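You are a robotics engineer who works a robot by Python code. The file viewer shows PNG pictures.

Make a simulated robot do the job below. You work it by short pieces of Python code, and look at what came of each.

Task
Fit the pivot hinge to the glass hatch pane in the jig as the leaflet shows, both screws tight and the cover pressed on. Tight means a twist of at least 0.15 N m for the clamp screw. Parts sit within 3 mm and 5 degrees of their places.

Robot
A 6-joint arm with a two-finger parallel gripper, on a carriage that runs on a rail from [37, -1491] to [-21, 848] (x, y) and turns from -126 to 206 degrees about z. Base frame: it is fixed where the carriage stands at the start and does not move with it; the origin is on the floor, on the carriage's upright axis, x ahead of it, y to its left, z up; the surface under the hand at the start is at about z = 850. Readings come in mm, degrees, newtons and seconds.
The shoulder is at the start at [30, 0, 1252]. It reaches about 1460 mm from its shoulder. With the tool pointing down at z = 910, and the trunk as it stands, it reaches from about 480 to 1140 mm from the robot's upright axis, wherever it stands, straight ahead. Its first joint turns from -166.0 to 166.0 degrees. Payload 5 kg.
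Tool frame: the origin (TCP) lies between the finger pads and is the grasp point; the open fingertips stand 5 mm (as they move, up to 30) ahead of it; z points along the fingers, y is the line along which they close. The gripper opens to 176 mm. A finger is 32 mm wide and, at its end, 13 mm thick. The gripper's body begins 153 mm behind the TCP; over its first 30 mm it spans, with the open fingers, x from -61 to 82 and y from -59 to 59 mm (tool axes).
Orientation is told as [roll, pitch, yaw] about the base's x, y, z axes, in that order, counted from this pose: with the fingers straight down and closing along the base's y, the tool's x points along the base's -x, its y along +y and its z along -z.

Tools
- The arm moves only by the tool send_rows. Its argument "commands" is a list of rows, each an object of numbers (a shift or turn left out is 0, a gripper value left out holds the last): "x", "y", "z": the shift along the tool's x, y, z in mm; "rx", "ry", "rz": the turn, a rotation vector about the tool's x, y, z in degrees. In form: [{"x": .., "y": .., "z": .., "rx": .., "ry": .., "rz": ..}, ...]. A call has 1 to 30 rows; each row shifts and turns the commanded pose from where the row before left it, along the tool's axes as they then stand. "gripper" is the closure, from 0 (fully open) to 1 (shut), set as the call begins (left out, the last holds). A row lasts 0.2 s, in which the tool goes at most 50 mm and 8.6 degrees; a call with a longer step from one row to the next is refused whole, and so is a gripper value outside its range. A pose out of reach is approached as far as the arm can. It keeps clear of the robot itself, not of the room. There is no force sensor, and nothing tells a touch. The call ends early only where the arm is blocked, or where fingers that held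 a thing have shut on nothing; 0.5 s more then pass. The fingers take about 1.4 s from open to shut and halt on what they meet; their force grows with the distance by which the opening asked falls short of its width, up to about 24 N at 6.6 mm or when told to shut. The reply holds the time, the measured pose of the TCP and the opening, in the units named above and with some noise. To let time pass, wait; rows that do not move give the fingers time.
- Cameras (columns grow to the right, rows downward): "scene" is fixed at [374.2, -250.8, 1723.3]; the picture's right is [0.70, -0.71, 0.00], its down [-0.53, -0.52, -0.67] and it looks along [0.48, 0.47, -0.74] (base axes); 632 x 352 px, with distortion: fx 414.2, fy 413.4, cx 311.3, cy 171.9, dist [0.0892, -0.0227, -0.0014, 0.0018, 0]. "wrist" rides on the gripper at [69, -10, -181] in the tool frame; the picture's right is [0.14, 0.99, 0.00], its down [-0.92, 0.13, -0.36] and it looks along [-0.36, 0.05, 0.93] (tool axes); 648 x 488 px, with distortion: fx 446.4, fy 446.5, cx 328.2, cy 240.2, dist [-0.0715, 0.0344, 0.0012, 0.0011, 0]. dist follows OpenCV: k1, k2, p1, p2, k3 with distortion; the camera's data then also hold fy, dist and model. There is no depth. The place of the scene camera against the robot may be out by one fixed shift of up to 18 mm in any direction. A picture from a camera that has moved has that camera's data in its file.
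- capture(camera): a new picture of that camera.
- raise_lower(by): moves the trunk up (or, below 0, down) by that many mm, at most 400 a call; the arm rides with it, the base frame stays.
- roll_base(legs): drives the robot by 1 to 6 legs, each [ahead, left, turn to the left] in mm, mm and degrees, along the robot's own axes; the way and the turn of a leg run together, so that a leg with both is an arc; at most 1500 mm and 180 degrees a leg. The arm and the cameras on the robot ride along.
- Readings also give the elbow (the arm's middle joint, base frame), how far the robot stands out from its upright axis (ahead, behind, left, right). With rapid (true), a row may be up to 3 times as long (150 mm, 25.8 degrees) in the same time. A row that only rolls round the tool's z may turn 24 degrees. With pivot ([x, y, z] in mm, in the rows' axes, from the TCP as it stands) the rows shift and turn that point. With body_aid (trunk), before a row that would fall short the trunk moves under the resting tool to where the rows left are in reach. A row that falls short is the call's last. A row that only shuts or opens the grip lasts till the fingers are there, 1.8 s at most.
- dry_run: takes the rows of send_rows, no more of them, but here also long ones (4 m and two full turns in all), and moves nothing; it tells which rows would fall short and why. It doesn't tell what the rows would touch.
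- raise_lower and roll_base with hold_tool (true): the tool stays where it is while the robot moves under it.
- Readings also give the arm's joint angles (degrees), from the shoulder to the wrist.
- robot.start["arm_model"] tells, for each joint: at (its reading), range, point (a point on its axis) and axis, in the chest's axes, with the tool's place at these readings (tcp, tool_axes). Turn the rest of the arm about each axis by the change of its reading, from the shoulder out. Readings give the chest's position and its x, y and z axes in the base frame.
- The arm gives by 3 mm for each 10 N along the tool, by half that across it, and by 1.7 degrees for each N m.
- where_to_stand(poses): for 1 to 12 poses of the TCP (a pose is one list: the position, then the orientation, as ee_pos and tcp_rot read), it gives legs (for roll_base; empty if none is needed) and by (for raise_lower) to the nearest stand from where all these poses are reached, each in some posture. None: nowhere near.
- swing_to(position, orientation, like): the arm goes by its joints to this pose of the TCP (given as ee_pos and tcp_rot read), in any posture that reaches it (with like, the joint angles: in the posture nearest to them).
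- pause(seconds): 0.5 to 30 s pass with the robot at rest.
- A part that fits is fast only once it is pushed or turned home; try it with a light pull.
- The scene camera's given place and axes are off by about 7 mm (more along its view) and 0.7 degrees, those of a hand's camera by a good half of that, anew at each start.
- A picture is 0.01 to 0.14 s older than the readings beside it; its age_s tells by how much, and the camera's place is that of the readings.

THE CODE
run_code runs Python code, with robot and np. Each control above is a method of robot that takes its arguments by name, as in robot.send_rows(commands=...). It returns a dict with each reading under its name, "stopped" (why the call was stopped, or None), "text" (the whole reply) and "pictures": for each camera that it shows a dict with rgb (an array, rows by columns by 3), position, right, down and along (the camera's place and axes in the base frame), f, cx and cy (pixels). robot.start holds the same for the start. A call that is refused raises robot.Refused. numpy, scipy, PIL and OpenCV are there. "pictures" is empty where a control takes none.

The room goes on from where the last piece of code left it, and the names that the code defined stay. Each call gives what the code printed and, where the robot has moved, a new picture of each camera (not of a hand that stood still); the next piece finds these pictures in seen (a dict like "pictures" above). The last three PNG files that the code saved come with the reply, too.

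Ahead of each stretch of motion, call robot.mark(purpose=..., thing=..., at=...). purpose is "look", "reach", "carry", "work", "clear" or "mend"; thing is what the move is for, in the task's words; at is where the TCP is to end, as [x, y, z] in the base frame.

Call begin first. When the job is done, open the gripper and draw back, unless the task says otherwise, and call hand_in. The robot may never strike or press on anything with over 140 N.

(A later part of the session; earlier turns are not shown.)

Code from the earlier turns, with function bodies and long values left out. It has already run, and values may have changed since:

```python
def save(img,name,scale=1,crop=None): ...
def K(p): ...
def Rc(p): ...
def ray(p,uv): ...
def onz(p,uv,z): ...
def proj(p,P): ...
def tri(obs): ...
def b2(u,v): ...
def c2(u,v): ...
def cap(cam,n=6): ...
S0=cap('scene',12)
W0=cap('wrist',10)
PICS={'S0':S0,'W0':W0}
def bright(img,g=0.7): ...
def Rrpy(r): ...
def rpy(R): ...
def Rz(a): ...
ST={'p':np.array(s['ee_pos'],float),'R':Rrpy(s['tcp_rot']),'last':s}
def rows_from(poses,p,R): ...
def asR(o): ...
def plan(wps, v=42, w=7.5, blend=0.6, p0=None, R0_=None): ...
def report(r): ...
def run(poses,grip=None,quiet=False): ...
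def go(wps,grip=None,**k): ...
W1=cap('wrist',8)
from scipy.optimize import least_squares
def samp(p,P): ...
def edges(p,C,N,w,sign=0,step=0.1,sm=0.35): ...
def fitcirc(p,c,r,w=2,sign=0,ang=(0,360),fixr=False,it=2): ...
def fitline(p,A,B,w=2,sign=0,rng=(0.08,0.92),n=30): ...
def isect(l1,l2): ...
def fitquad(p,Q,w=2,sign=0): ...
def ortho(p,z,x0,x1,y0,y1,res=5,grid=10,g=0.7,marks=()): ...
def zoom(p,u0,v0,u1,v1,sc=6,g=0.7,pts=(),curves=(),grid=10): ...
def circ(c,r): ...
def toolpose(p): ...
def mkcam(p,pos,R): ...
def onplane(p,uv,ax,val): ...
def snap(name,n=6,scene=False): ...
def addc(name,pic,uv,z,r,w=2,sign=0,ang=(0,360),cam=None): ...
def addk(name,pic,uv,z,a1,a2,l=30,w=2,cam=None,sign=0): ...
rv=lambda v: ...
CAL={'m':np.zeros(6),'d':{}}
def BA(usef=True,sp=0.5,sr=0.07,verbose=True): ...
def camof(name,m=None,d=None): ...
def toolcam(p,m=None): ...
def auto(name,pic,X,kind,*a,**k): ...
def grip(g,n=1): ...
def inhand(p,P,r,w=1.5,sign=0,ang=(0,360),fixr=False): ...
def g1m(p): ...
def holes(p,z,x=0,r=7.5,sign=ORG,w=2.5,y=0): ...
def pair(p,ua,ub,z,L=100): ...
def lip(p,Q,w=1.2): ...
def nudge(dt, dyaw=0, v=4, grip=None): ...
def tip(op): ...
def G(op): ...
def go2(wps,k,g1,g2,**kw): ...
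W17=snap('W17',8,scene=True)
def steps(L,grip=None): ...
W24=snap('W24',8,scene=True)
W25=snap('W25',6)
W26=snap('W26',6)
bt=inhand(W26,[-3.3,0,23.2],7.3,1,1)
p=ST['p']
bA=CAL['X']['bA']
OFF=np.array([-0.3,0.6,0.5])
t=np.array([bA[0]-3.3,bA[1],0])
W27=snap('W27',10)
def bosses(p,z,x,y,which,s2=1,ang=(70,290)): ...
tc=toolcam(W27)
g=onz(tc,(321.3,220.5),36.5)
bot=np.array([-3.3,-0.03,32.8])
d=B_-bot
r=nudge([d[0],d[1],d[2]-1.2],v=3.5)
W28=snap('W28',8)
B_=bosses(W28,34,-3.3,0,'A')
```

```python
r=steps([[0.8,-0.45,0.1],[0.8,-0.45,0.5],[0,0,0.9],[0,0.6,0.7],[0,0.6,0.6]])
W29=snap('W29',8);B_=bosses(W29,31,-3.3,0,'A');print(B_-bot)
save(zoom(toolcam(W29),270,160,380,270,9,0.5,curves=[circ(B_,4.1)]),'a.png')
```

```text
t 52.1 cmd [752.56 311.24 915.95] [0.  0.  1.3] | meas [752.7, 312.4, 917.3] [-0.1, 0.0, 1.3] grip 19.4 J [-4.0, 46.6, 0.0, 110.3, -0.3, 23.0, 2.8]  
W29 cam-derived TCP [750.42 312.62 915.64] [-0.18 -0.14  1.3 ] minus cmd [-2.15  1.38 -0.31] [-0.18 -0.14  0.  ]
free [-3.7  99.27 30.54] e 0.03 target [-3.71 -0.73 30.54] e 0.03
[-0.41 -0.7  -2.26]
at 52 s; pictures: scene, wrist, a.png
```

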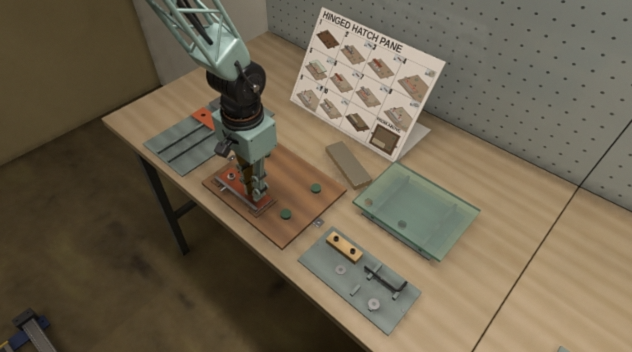

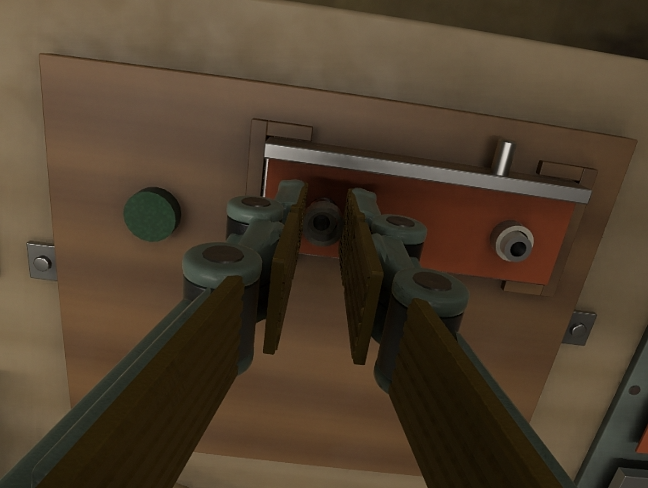

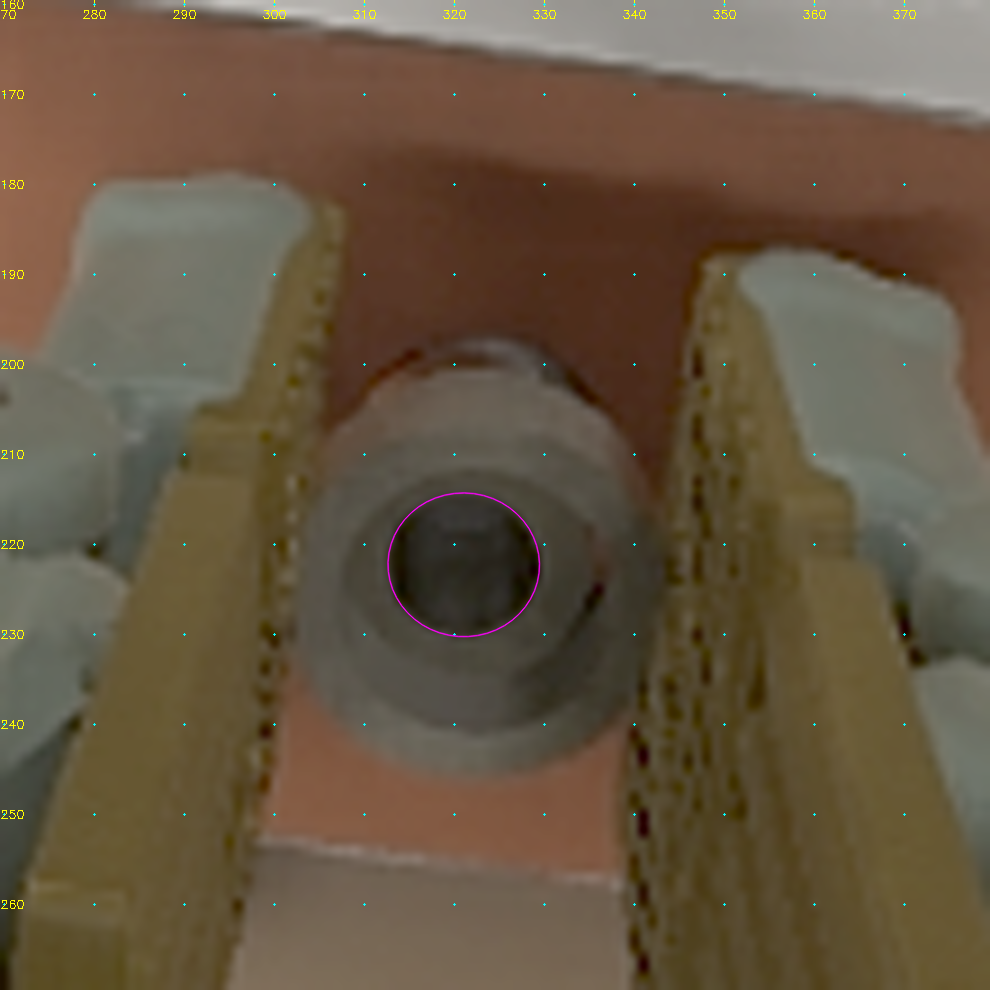

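```python
r=steps([[-0.3,-0.7,1.5],[0,0,4],[0,0,5.5],[0,0,2.8]])
W30=snap('W30',8);B_=bosses(W30,16.6,-3.3,0,'A',ang=(0,360));print(B_-bot)
save(zoom(toolcam(W30),270,160,380,270,9,0.5,curves=[circ(B_,4.1)]),'a.png')
save(zoom(W24,130,165,330,360,6,0.6),'b.png');save(zoom(W24,340,180,540,375,6,0.6),'c.png')
```

```text
t 53.6 cmd [752.88 310.55 902.15] [0.  0.  1.3] | meas [751.9, 312.8, 903.3] [0.0, 0.2, 1.3] grip 19.4 J [-4.0, 47.9, 0.0, 110.0, -0.2, 22.2, 2.7]  
W30 cam-derived TCP [752.17 312.82 901.96] [-0.06  0.19  1.33] minus cmd [-0.71  2.27 -0.19] [-0.06  0.19  0.03]
free [-2.87 99.4  15.18] e 0.02 target [-2.45 -0.6  15.18] e 0.04
[  0.85  -0.57 -17.62]
at 54 s; pictures: scene, wrist, a.png, b.png, c.png
```

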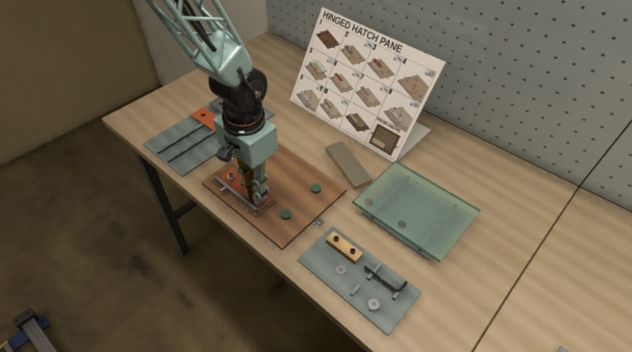

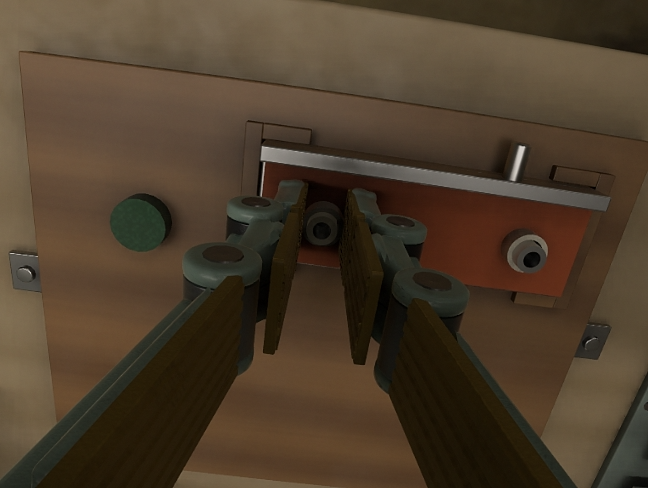

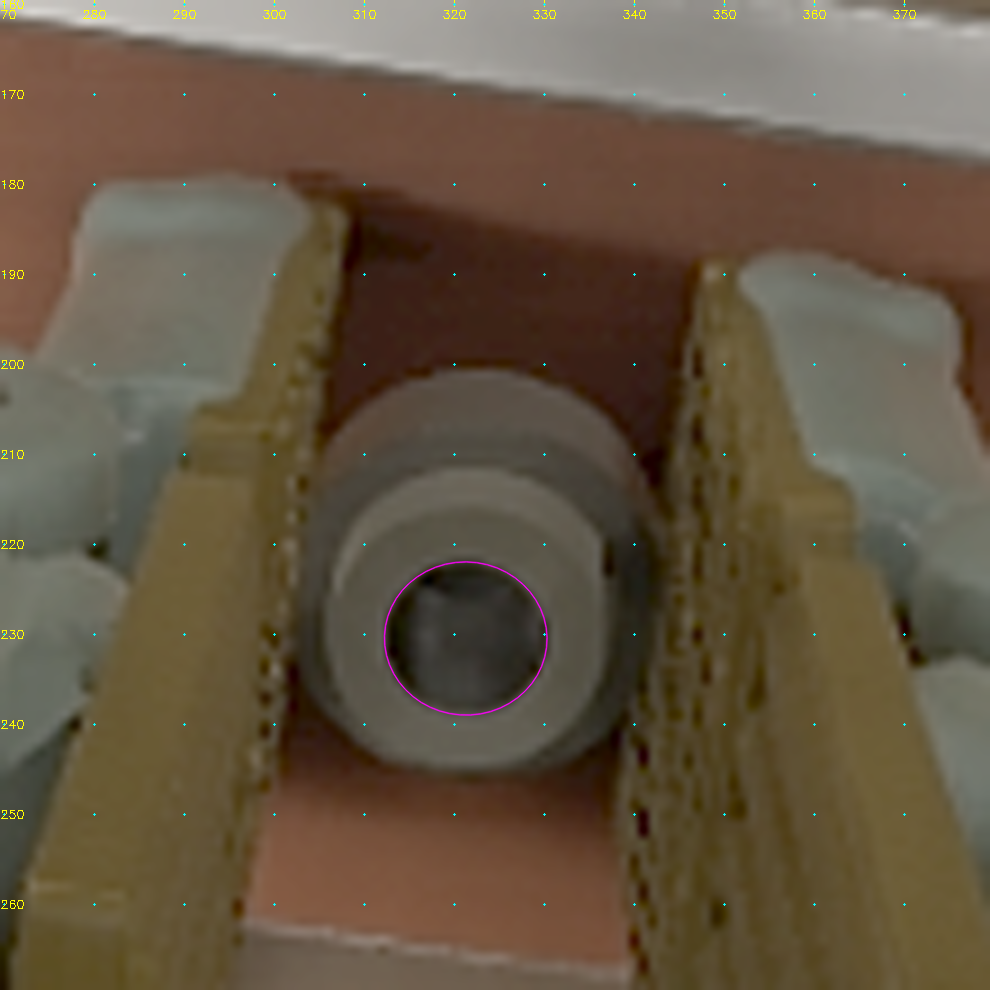

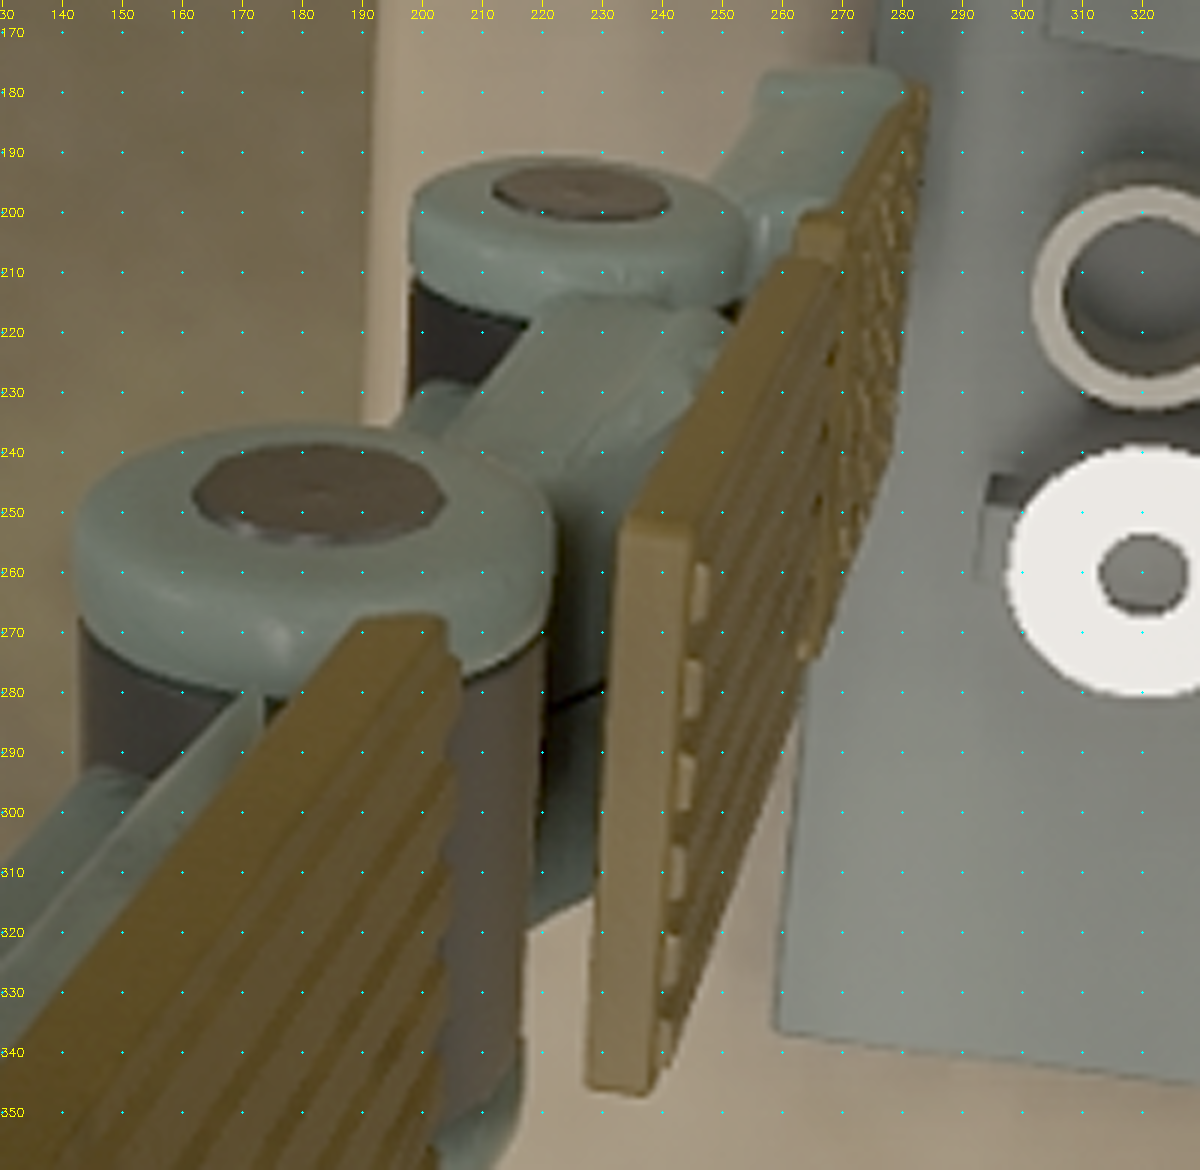

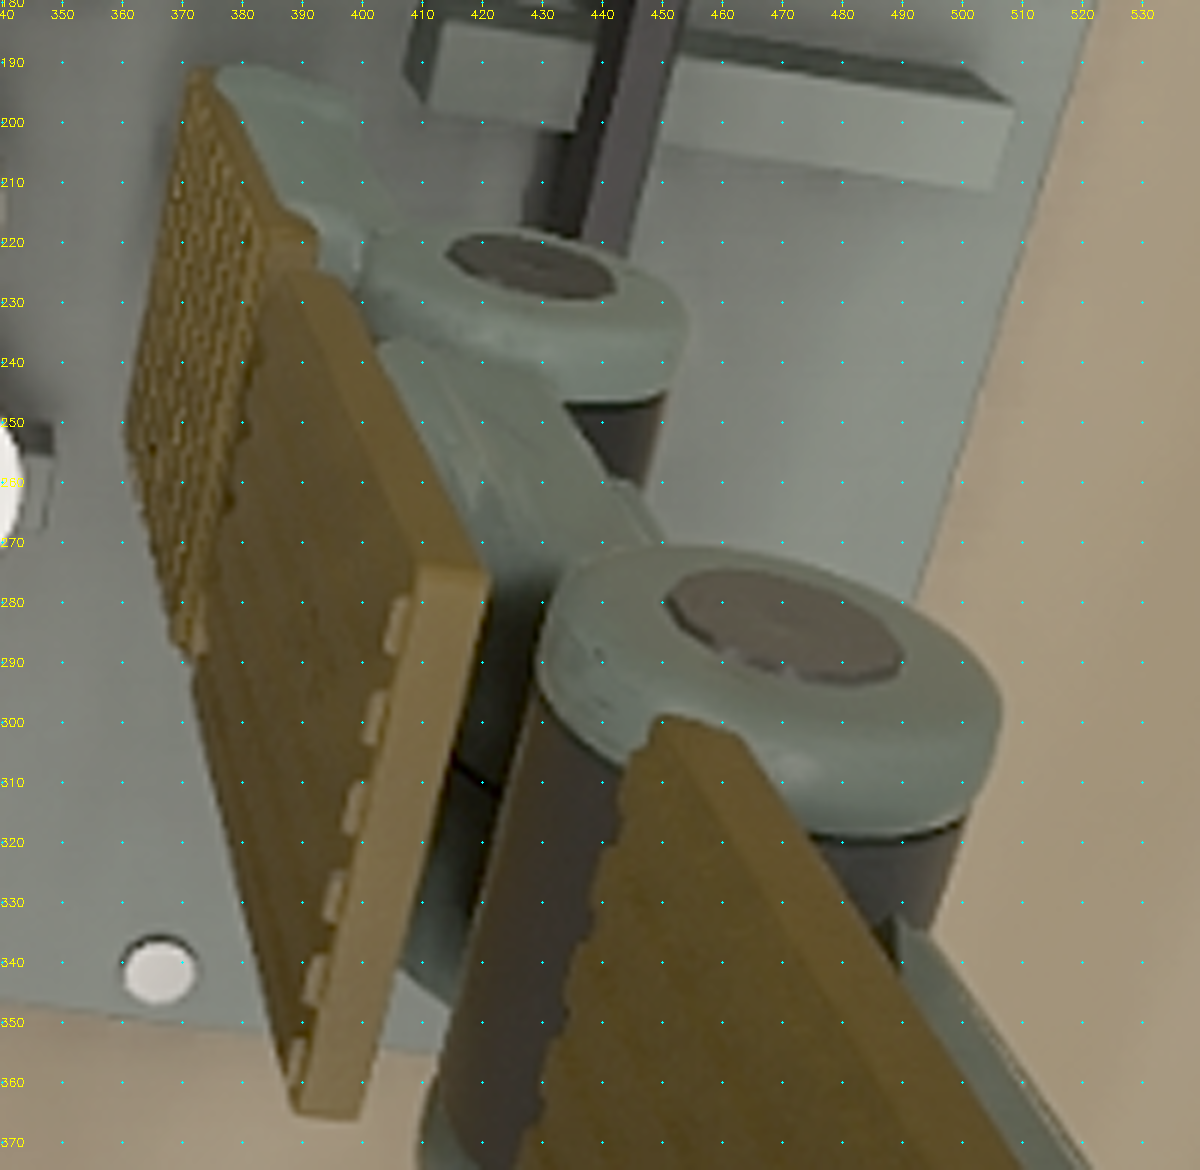

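```python
tc=toolcam(W24)
for n,a,b in [('distal',[(226.5,197),(428.3,224)],[(167.2,190.3),(483.8,232.8)]),('prox',[(182.5,246.5),(470,284)],[(99.8,238.3),(546.3,295.8)]),('midrear',[(245,252),(409.3,274)],[(166,244),(486,286.5)])]:
    for x in (15,17,19,21,23):
        A=onplane(tc,a,0,x);B=onplane(tc,b,0,x);print(n,x,A.ravel(),'dgap',(B[1,1]-B[0,1])-(A[1,1]-A[0,1]))
print('rib',onplane(tc,[(247.7,259),(405.5,279.5)],0,14),onplane(tc,[(238.5,347),(389.5,365.5)],0,-15.7))
print('outer',onplane(tc,[(197.7,204),(454.3,235),(142,255),(507,299)],0,17))
C17=camof('W17');C24=camof('W24');C0=camof('W0');C1=camof('W1')
save(np.hstack([zoom(W24,578,290,648,430,7),zoom(W17,260,348,370,488,7)]),'a.png')
save(np.hstack([zoom(W0,420,190,490,250,9),zoom(W1,170,160,240,220,9)]),'b.png')
```

```text
distal 15 [ 15.   -39.46 -10.03  15.    39.84  -9.85] dgap 44.71354458728379
distal 17 [ 17.   -38.18 -16.62  17.    37.96 -16.45] dgap 42.93338229006348
distal 19 [ 19.   -36.91 -23.22  19.    36.08 -23.06] dgap 41.15321999284318
distal 21 [ 21.   -35.63 -29.82  21.    34.2  -29.66] dgap 39.37305769562289
distal 23 [ 23.   -34.35 -36.41  23.    32.32 -36.26] dgap 37.59289539840259
prox 15 [ 15.   -40.67 -62.03  15.    40.63 -62.44] dgap 44.54241127332473
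prox 17 [ 17.   -39.35 -66.56  17.    38.72 -66.94] dgap 42.7690622376367
prox 19 [ 19.   -38.03 -71.09  19.    36.8  -71.45] dgap 40.99571320194869
prox 21 [ 21.   -36.7  -75.61  21.    34.89 -75.96] dgap 39.22236416626069
prox 23 [ 23.   -35.38 -80.14  23.    32.98 -80.47] dgap 37.44901513057265
midrear 15 [ 15.   -23.61 -60.24  15.    23.22 -60.84] dgap 43.780947415895746
midrear 17 [ 17.   -22.96 -64.84  17.    22.   -65.41] dgap 42.03791423331673
midrear 19 [ 19.   -22.32 -69.43  19.    20.78 -69.99] dgap 40.29488105073772
midrear 21 [ 21.   -21.67 -74.03  21.    19.56 -74.56] dgap 38.551847868158696
midrear 23 [ 23.   -21.03 -78.63  23.    18.34 -79.13] dgap 36.80881468557969
rib [[ 14.   -22.39 -62.5 ]
 [ 14.    22.01 -62.71]] [[-15.7  -23.15 -61.71]
 [-15.7   23.28 -62.06]]
outer [[ 17.   -45.45 -29.24]
 [ 17.    45.61 -25.58]
 [ 17.   -46.94 -74.91]
 [ 17.    46.74 -73.53]]
at 54 s; pictures: a.png, b.png
```

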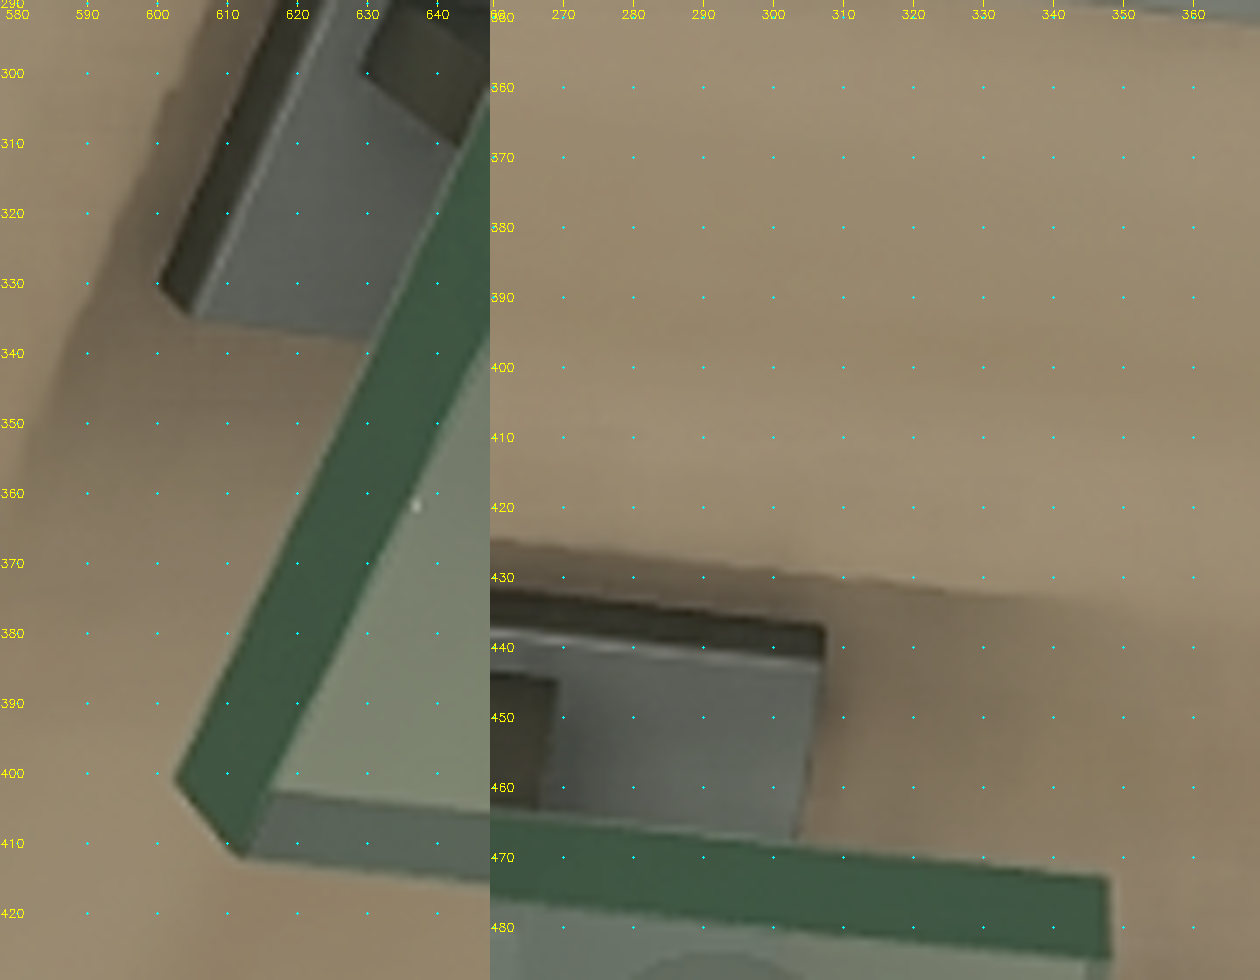

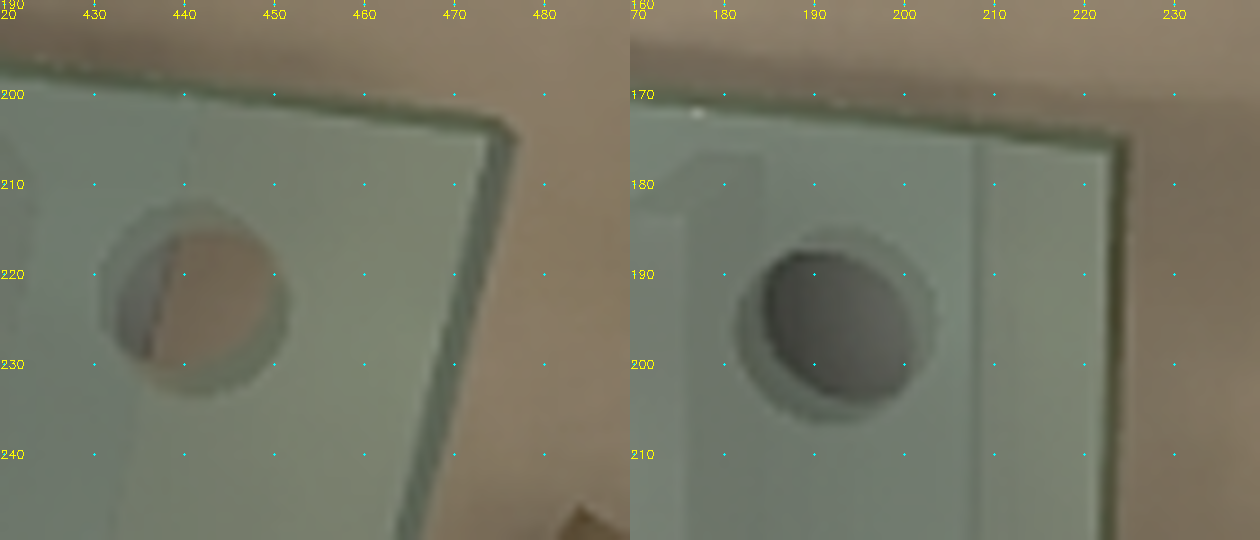

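```python
print('NL top',tri([(C17,(348,484.3)),(C0,(477,204.8)),(C1,(223.2,176.5))]))
print('NL bot',tri([(C17,(348,472.7)),(C0,(474,202.7)),(C1,(225.2,174.8))]))
print('NR top',tri([(C24,(611.8,412)),(C0,proj(C0,[910.7,-133,894]))]))
for z in (884,885,886): print('NR bot',onz(C24,(602.5,400.7),z))
print('base',onz(C24,(600.4,330),850),onz(C24,(604.5,335),856),onz(C24,(604.5,335),854),'rail',onz(C24,(629,299),856),onz(C17,(269,444.5),856),onz(C17,(307.3,437),850),onz(C17,(307.3,442),856))
# scene camera
X=CAL['X']
sp={'pad1':b2(622,535),'pad2':b2(743,431),'pad3':b2(542,290),'washerA':b2(842,758),'bushA':b2(766,708),'bushB':b2(933,869),'washerB':b2(976,895),'g1A':b2(297,249),'g1B':b2(213,187),'g2A':b2(380,197),'g2B':b2(293,139),'plA':b2(449,150),'plB':b2(365,93),'tabL':b2(409,313),'tabR':b2(754,570)}
P=np.array([X[n] for n in sp]+[[905,116,894],[1094,121,894],[911,-133,894],[1100,-128,894]]);U=np.array(list(sp.values())+[b2(891,486),b2(1068,324),b2(1243,718),b2(1403,517)])
def f(x): return (proj(mkcam(S0,S0['position']+x[:3],rv(x[3:])@Rc(S0)),P)-U).ravel()
o=least_squares(f,np.zeros(6),loss='soft_l1',f_scale=0.3);print(o.x,o.fun.std());SX=o.x
def scam(p): return mkcam(p,S0['position']+SX[:3],rv(SX[3:])@Rc(S0))
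SC=scam(S0)
print('thing at right',onz(SC,(561,347),853),onz(C0,[(6,160),(0,108)],853))
print('wall',onz(SC,[(632,227),(520,155),(267,32)],850),'table front',onz(SC,[(103,118),(372,351)],850),'seam',onz(SC,[(473,350),(575,192)],850))
print(robot.start['arm_model'])
```

```text
NL top (array([904.82, 115.46, 892.39]), [0.41, 0.17, 0.17])
NL bot (array([905.18, 115.58, 883.37]), [0.31, 0.25, 0.23])
NR top (array([ 909.99, -133.23,  895.26]), [1.13, 0.61])
NR bot [ 911.7  -135.35  884.  ]
NR bot [ 910.77 -134.62  885.  ]
NR bot [ 909.84 -133.88  886.  ]
base [ 919.68 -108.07  850.  ] [ 918.7  -107.97  856.  ] [ 920.39 -109.02  854.  ] rail [923.6  -81.99 856.  ] [918.59  64.44 856.  ] [913.51  89.98 850.  ] [912.    89.99 856.  ]
[-10.23   1.74   1.01  -0.46   0.03  -0.86] 0.47572348944213916
thing at right [ 933.12 -400.22  853.  ] [[ 935.17 -397.87  853.  ]
 [ 878.85 -398.27  853.  ]]
wall [[1339.93 -405.39  850.  ]
 [1392.73 -105.42  850.  ]
 [1348.97  922.77  850.  ]] table front [[ 644.81  905.2   850.  ]
 [ 664.18 -138.93  850.  ]] seam [[ 807.37 -281.57  850.  ]
 [1359.38 -267.72  850.  ]]
{'at': [3.31, 37.6, 0.0, 89.55, -0.01, 52.86, -3.31], 'range': [[-164.0, 164.0], [-84.0, 118.0], [0.0, 0.0], [2.0, 147.0], [-164.0, 164.0], [-115.0, 115.0], [-172.0, 172.0]], 'point': [[30.0, 0.0, -178.0], [30.0, 0.0, 0.0], [148.7, -6.9, 154.4], [461.3, -24.9, 487.2], [608.2, -33.4, 432.2], [862.7, -48.1, 239.0], [862.7, -48.1, 169.0]], 'axis': [[0.0, 0.0, -1.0], [0.0577, 0.9983, 0.0], [0.0, 0.0, 0.0], [0.0577, 0.9983, 0.0], [0.7958, -0.046, -0.6039], [0.0577, 0.9983, -0.0001], [-0.0001, -0.0001, -1.0]], 'slides': [False, False, False, False, False, False, False], 'tcp': [862.7, -48.2, -94.0], 'tool_axes': [[-1.0, 0.0, 0.0001], [0.0, 1.0, -0.0001], [-0.0001, -0.0001, -1.0]]}
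at 54 s; pictures: none, as the robot has not moved
```

```python
robot.mark(purpose='clear',thing='second bush',at=[752,312,945])
grip(G(40))
W31=snap('W31',6)
robot.mark(purpose='reach',thing='glass hatch pane',at=[999,160,912])
p=ST['p']
r=go([([p[0],p[1],950],None,28),(np.array([999,161,940])-OFF,[0,0,1.37]),(np.array([999,160,912])-OFF,None,20)])
W32=snap('W32',8,scene=True);C32=camof('W32')
save(ortho(C32,894,890,1120,-60,200,4.5),'a.png');save(zoom(W31,230,120,620,320,3.5,grid=20),'b.png')
```

```text
t 54.4 cmd [752.88 310.55 902.15] [0.  0.  1.3] | meas [751.8, 312.7, 903.6] [0.1, 0.1, 1.3] grip 40.3 J [-4.0, 47.9, 0.0, 110.0, -0.1, 22.2, 2.6]  
W31 cam-derived TCP [752.1  312.71 902.22] [-0.03  0.14  1.33] minus cmd [-0.78  2.16  0.07] [-0.03  0.14  0.03]
t 57.2 cmd [999.3 159.4 911.5] [0.   0.   1.37] | meas [999.2, 161.1, 912.8] [0.1, 0.2, 1.3] grip 40.3 J [5.9, 62.1, 0.0, 68.2, 0.0, 49.9, -7.3]  
W32 cam-derived TCP [1000.11  160.43  911.92] [-0.02  0.15  1.25] minus cmd [0.81 1.03 0.42] [-0.03  0.15 -0.12]
at 57 s; pictures: scene, wrist, a.png, b.png
```

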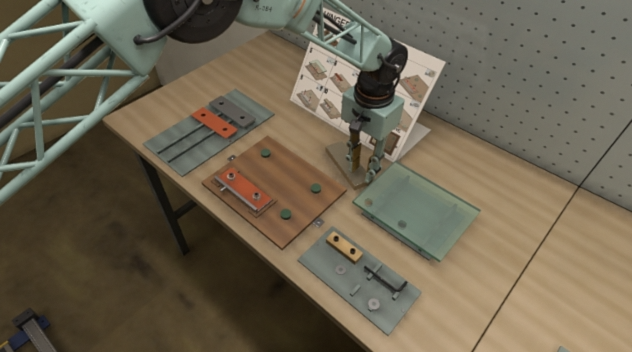

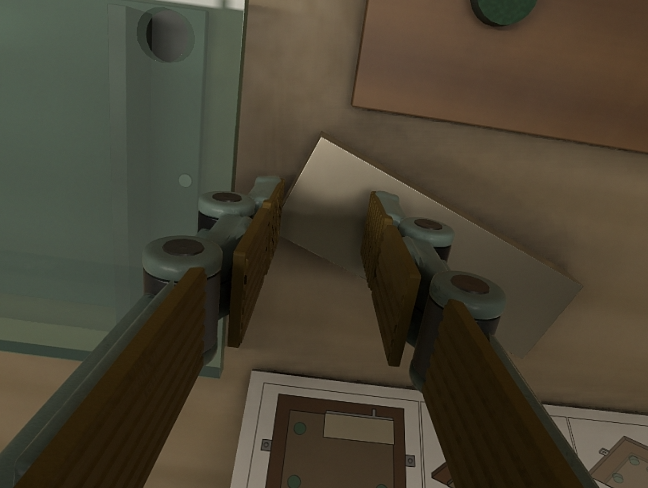

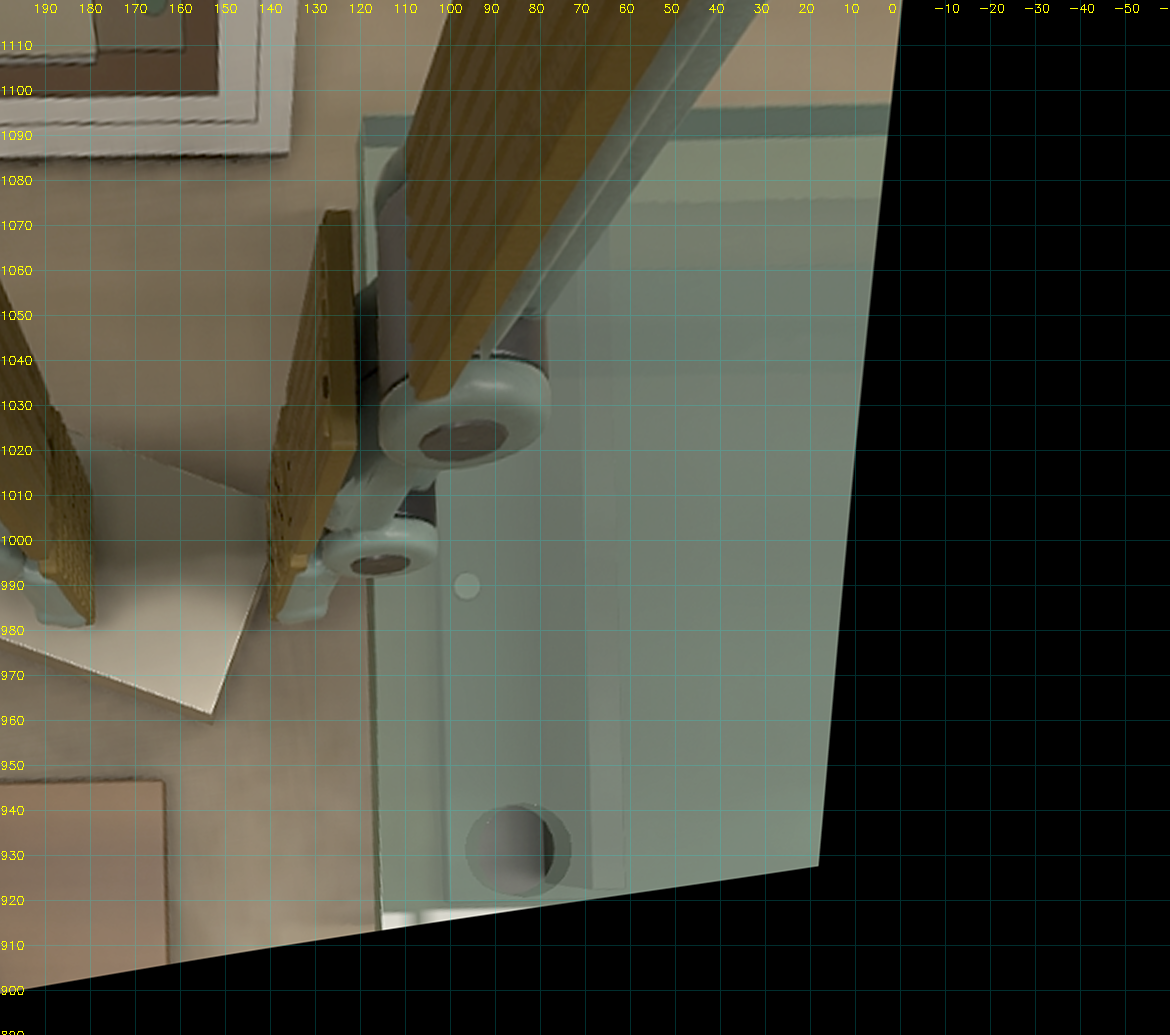

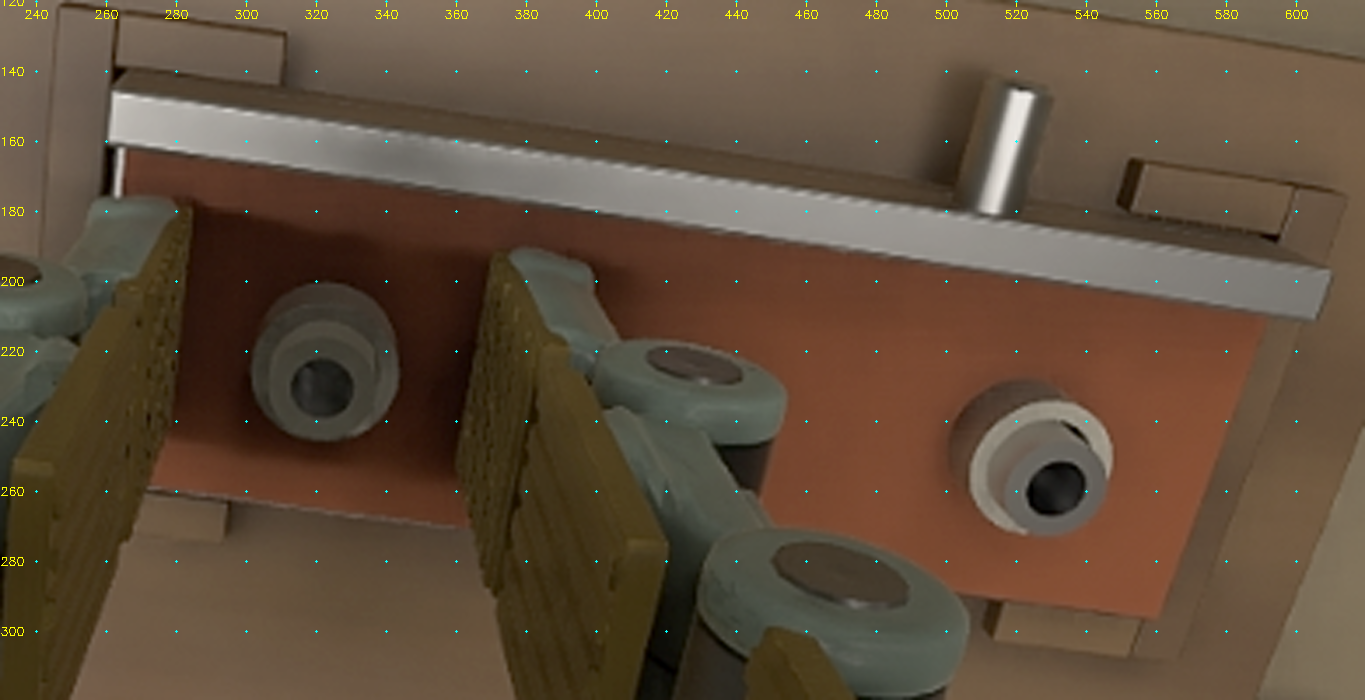

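```python
robot.mark(purpose='work',thing='glass hatch pane',at=[1000,121,912])
r=nudge([0,-40,0],v=8)
W33=snap('W33',8,scene=True);C33=camof('W33')
save(ortho(C33,894,890,1120,-60,200,4.5),'a.png')
Rg=lambda th,yaw=1.37:Rz(yaw)@Rrpy([90-th,0,0])
print(robot.where_to_stand(poses=[[1007,-205,930]+list(rpy(Rg(4))),[1005,-118,924]+list(rpy(Rg(4))),[1005,-118,1000]+list(rpy(Rg(12)))])['text'])
```

```text
t 59.2 cmd [1000.26  119.41  911.5 ] [0.   0.   1.37] | meas [999.4, 122.0, 914.2] [-0.1, -0.1, 1.4] grip 44.2 J [8.2, 62.4, 0.0, 67.5, -0.1, 50.1, -9.7]  
W33 cam-derived TCP [1000.7   120.56  914.22] [-0.07 -0.27  1.45] minus cmd [0.44 1.15 2.72] [-0.06 -0.27  0.08]
legs: [[18.0, -651.7, 0.0]]
by: -200.0
at 59 s; pictures: scene, wrist, a.png
```

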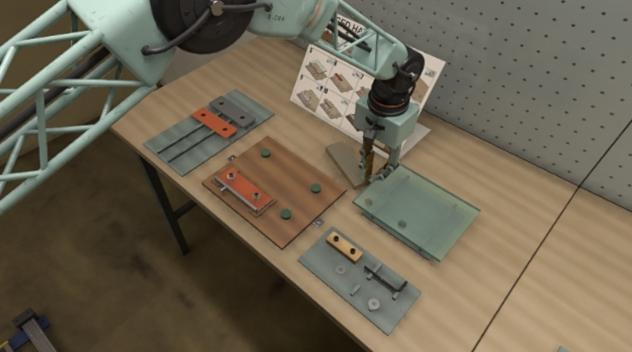

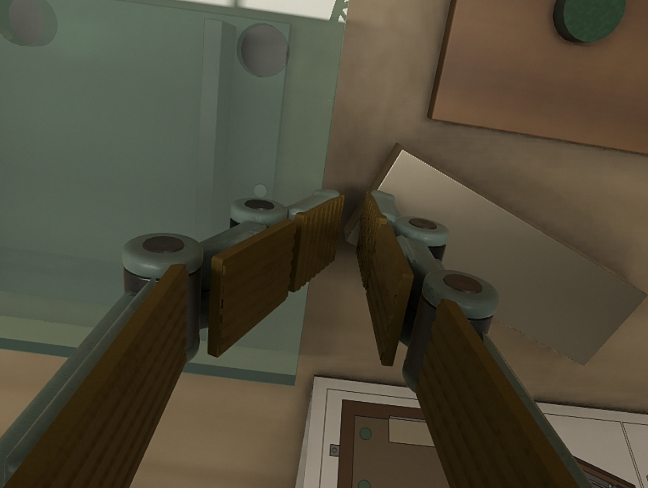

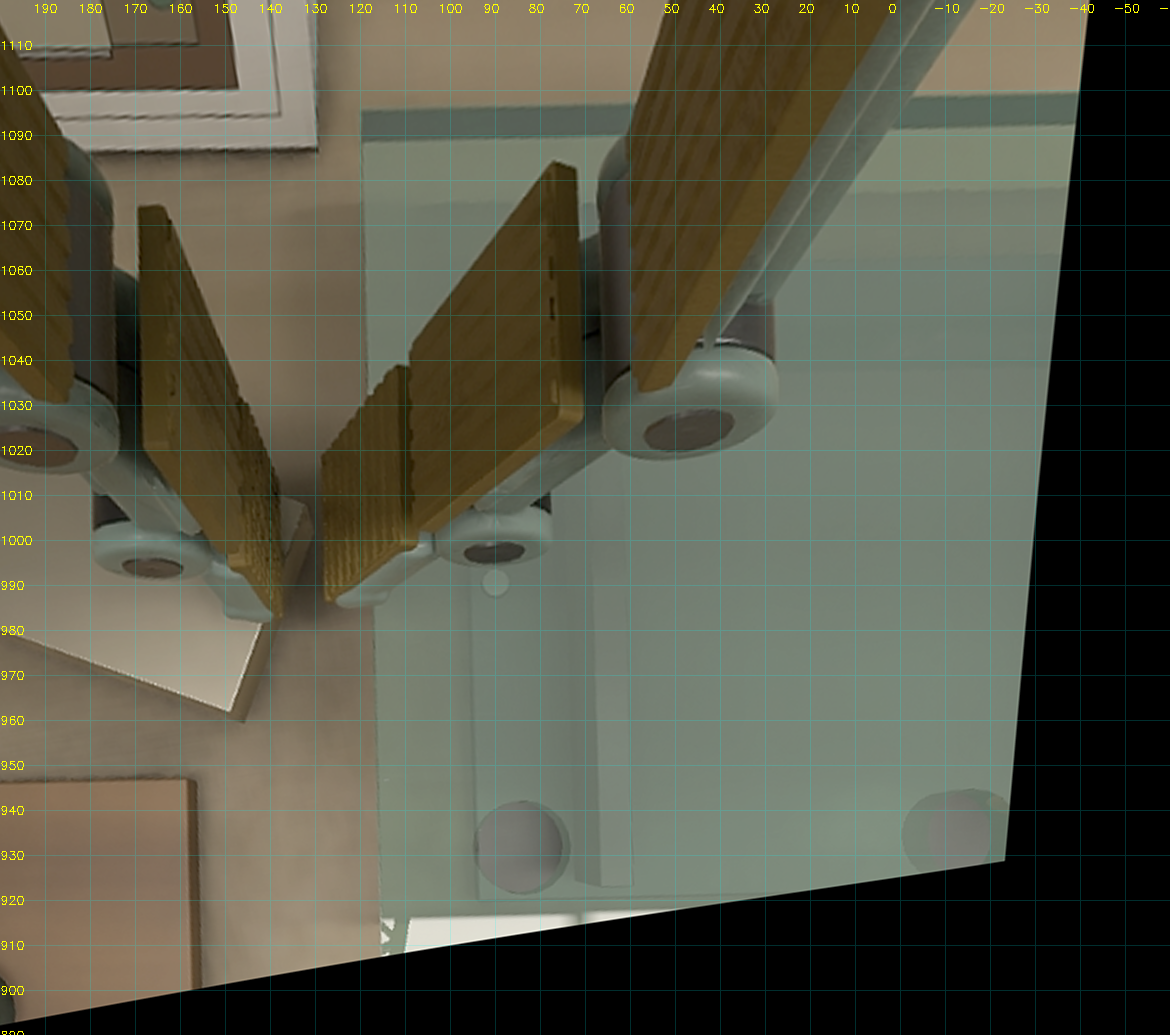

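```python
robot.mark(purpose='mend',thing='glass hatch pane',at=[999,144,912])
r=go([([999.3,160,911.5],[0,0,1.37],22),([999.3,160,911.5],[0,0,-60]),([999.5,144,911.5],[0,0,-88.63])],w=22)
W34=snap('W34',6);C34=camof('W34')
save(ortho(C34,894,890,1120,-150,200,3.5),'a.png')
```

```text
Traceback (most recent call last):
  File "code49", line 3, in <module>
    r=go([([999.3,160,911.5],[0,0,1.37],22),([999.3,160,911.5],[0,0,-60]),([999.5,144,911.5],[0,0,-88.63])],w=22)
  File "code5", line 49, in go
    def go(wps,grip=None,**k): return run(plan(wps,**k),grip)
                                      ~~~^^^^^^^^^^^^^^^^^^^^
  File "code5", line 42, in run
    r=robot.send_rows(commands=rows,**kw)
Refused: row 6 steps farther than a row can; nothing moved
at 59 s; pictures: scene, wrist
```

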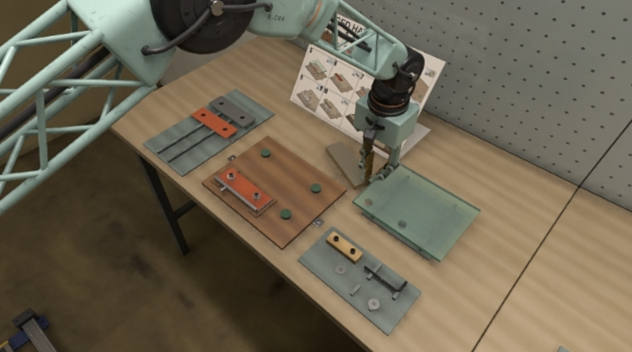

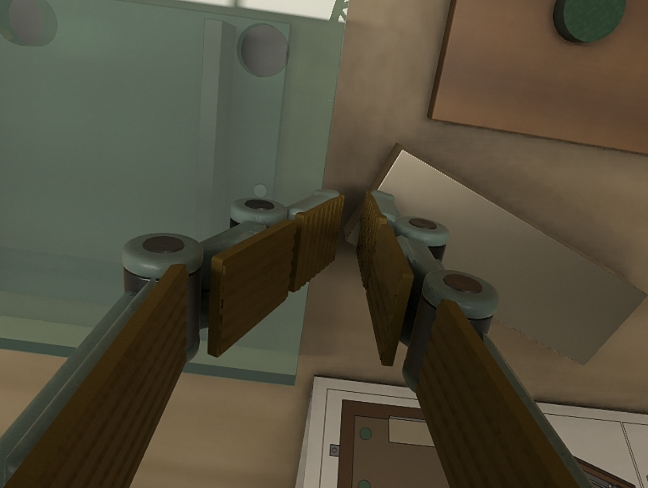

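```python
r=go([([999.3,160,911.5],[0,0,-8],22),([999.3,160,911.5],[0,0,-50]),([999.5,142,911.5],[0,0,-88.63])],w=8.4)
W34=snap('W34',6);C34=camof('W34')
save(ortho(C34,894,890,1120,-150,200,3.5),'a.png')
```

```text
t 62.4 cmd [999.5 142.  911.5] [  0.     0.   -88.63] | meas [998.1, 144.2, 914.7] [-0.1, -0.1, -88.5] grip 39.5 J [6.8, 62.1, 0.0, 68.2, -0.2, 49.8, 81.6]  
W34 cam-derived TCP [998.58 142.89 913.68] [ -0.14  -0.09 -88.5 ] minus cmd [-0.92  0.89  2.18] [-0.09  0.14  0.13]
at 62 s; pictures: scene, wrist, a.png
```

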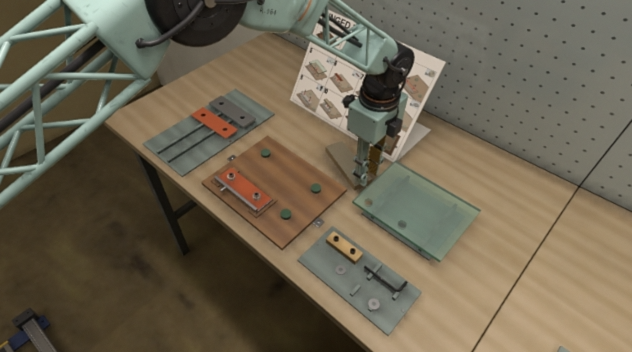

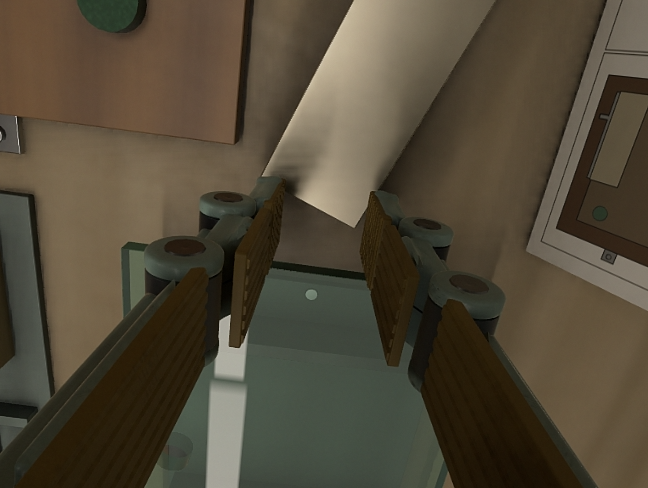

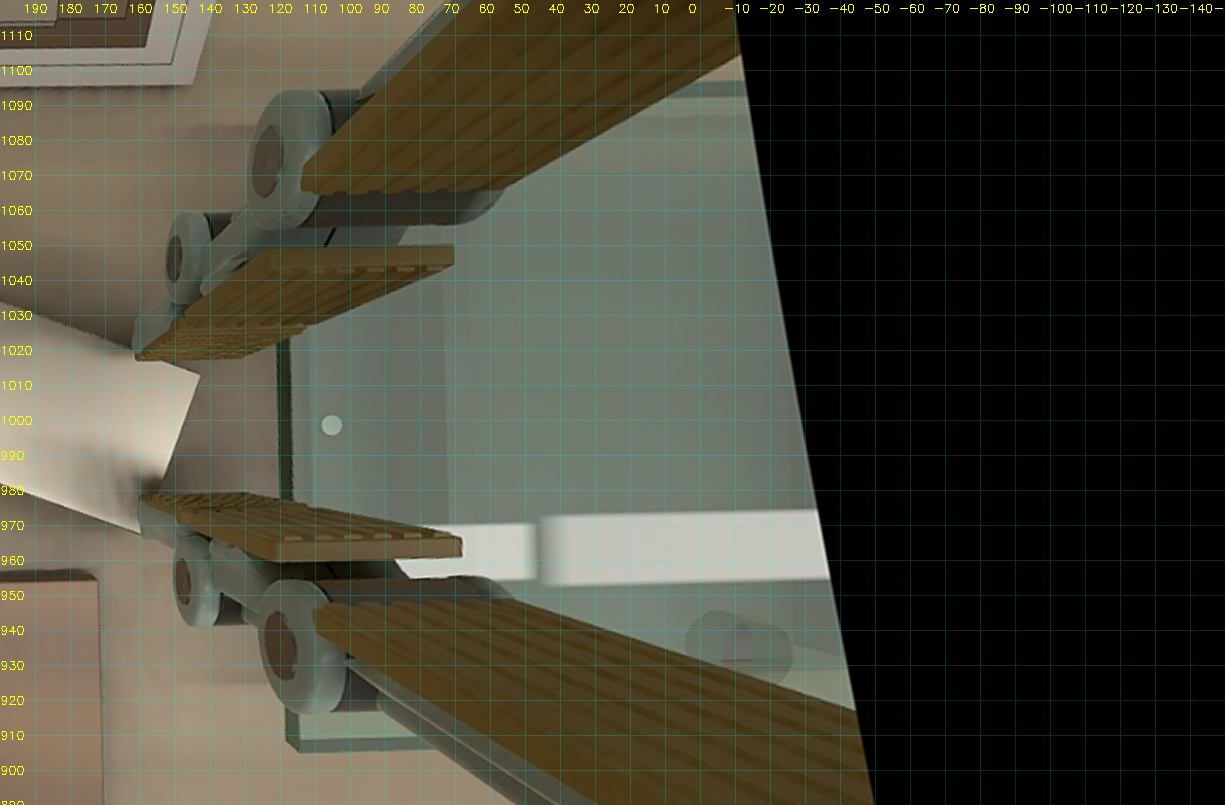

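```python
robot.mark(purpose='work',thing='glass hatch pane',at=[1000,97,912])
r=nudge([-46,0,0.5],v=8)
W35=snap('W35',6,scene=True);C35=camof('W35')
save(ortho(C35,894,890,1120,-150,200,3.5),'a.png');save(ortho(scam(PICS['SW35']),894,870,1130,-200,150,3.5),'b.png')
```

```text
t 64.2 cmd [1000.6    96.01  911.  ] [  0.     0.   -88.63] | meas [1000.1, 100.6, 912.1] [-0.2, 0.1, -88.4] grip 40.0 J [9.5, 62.9, 0.0, 66.4, 0.1, 50.9, 78.6]  
W35 cam-derived TCP [999.96  98.28 913.38] [ -0.14  -0.16 -88.36] minus cmd [-0.64  2.26  2.38] [-0.17  0.14  0.27]
at 64 s; pictures: scene, wrist, a.png, b.png
```

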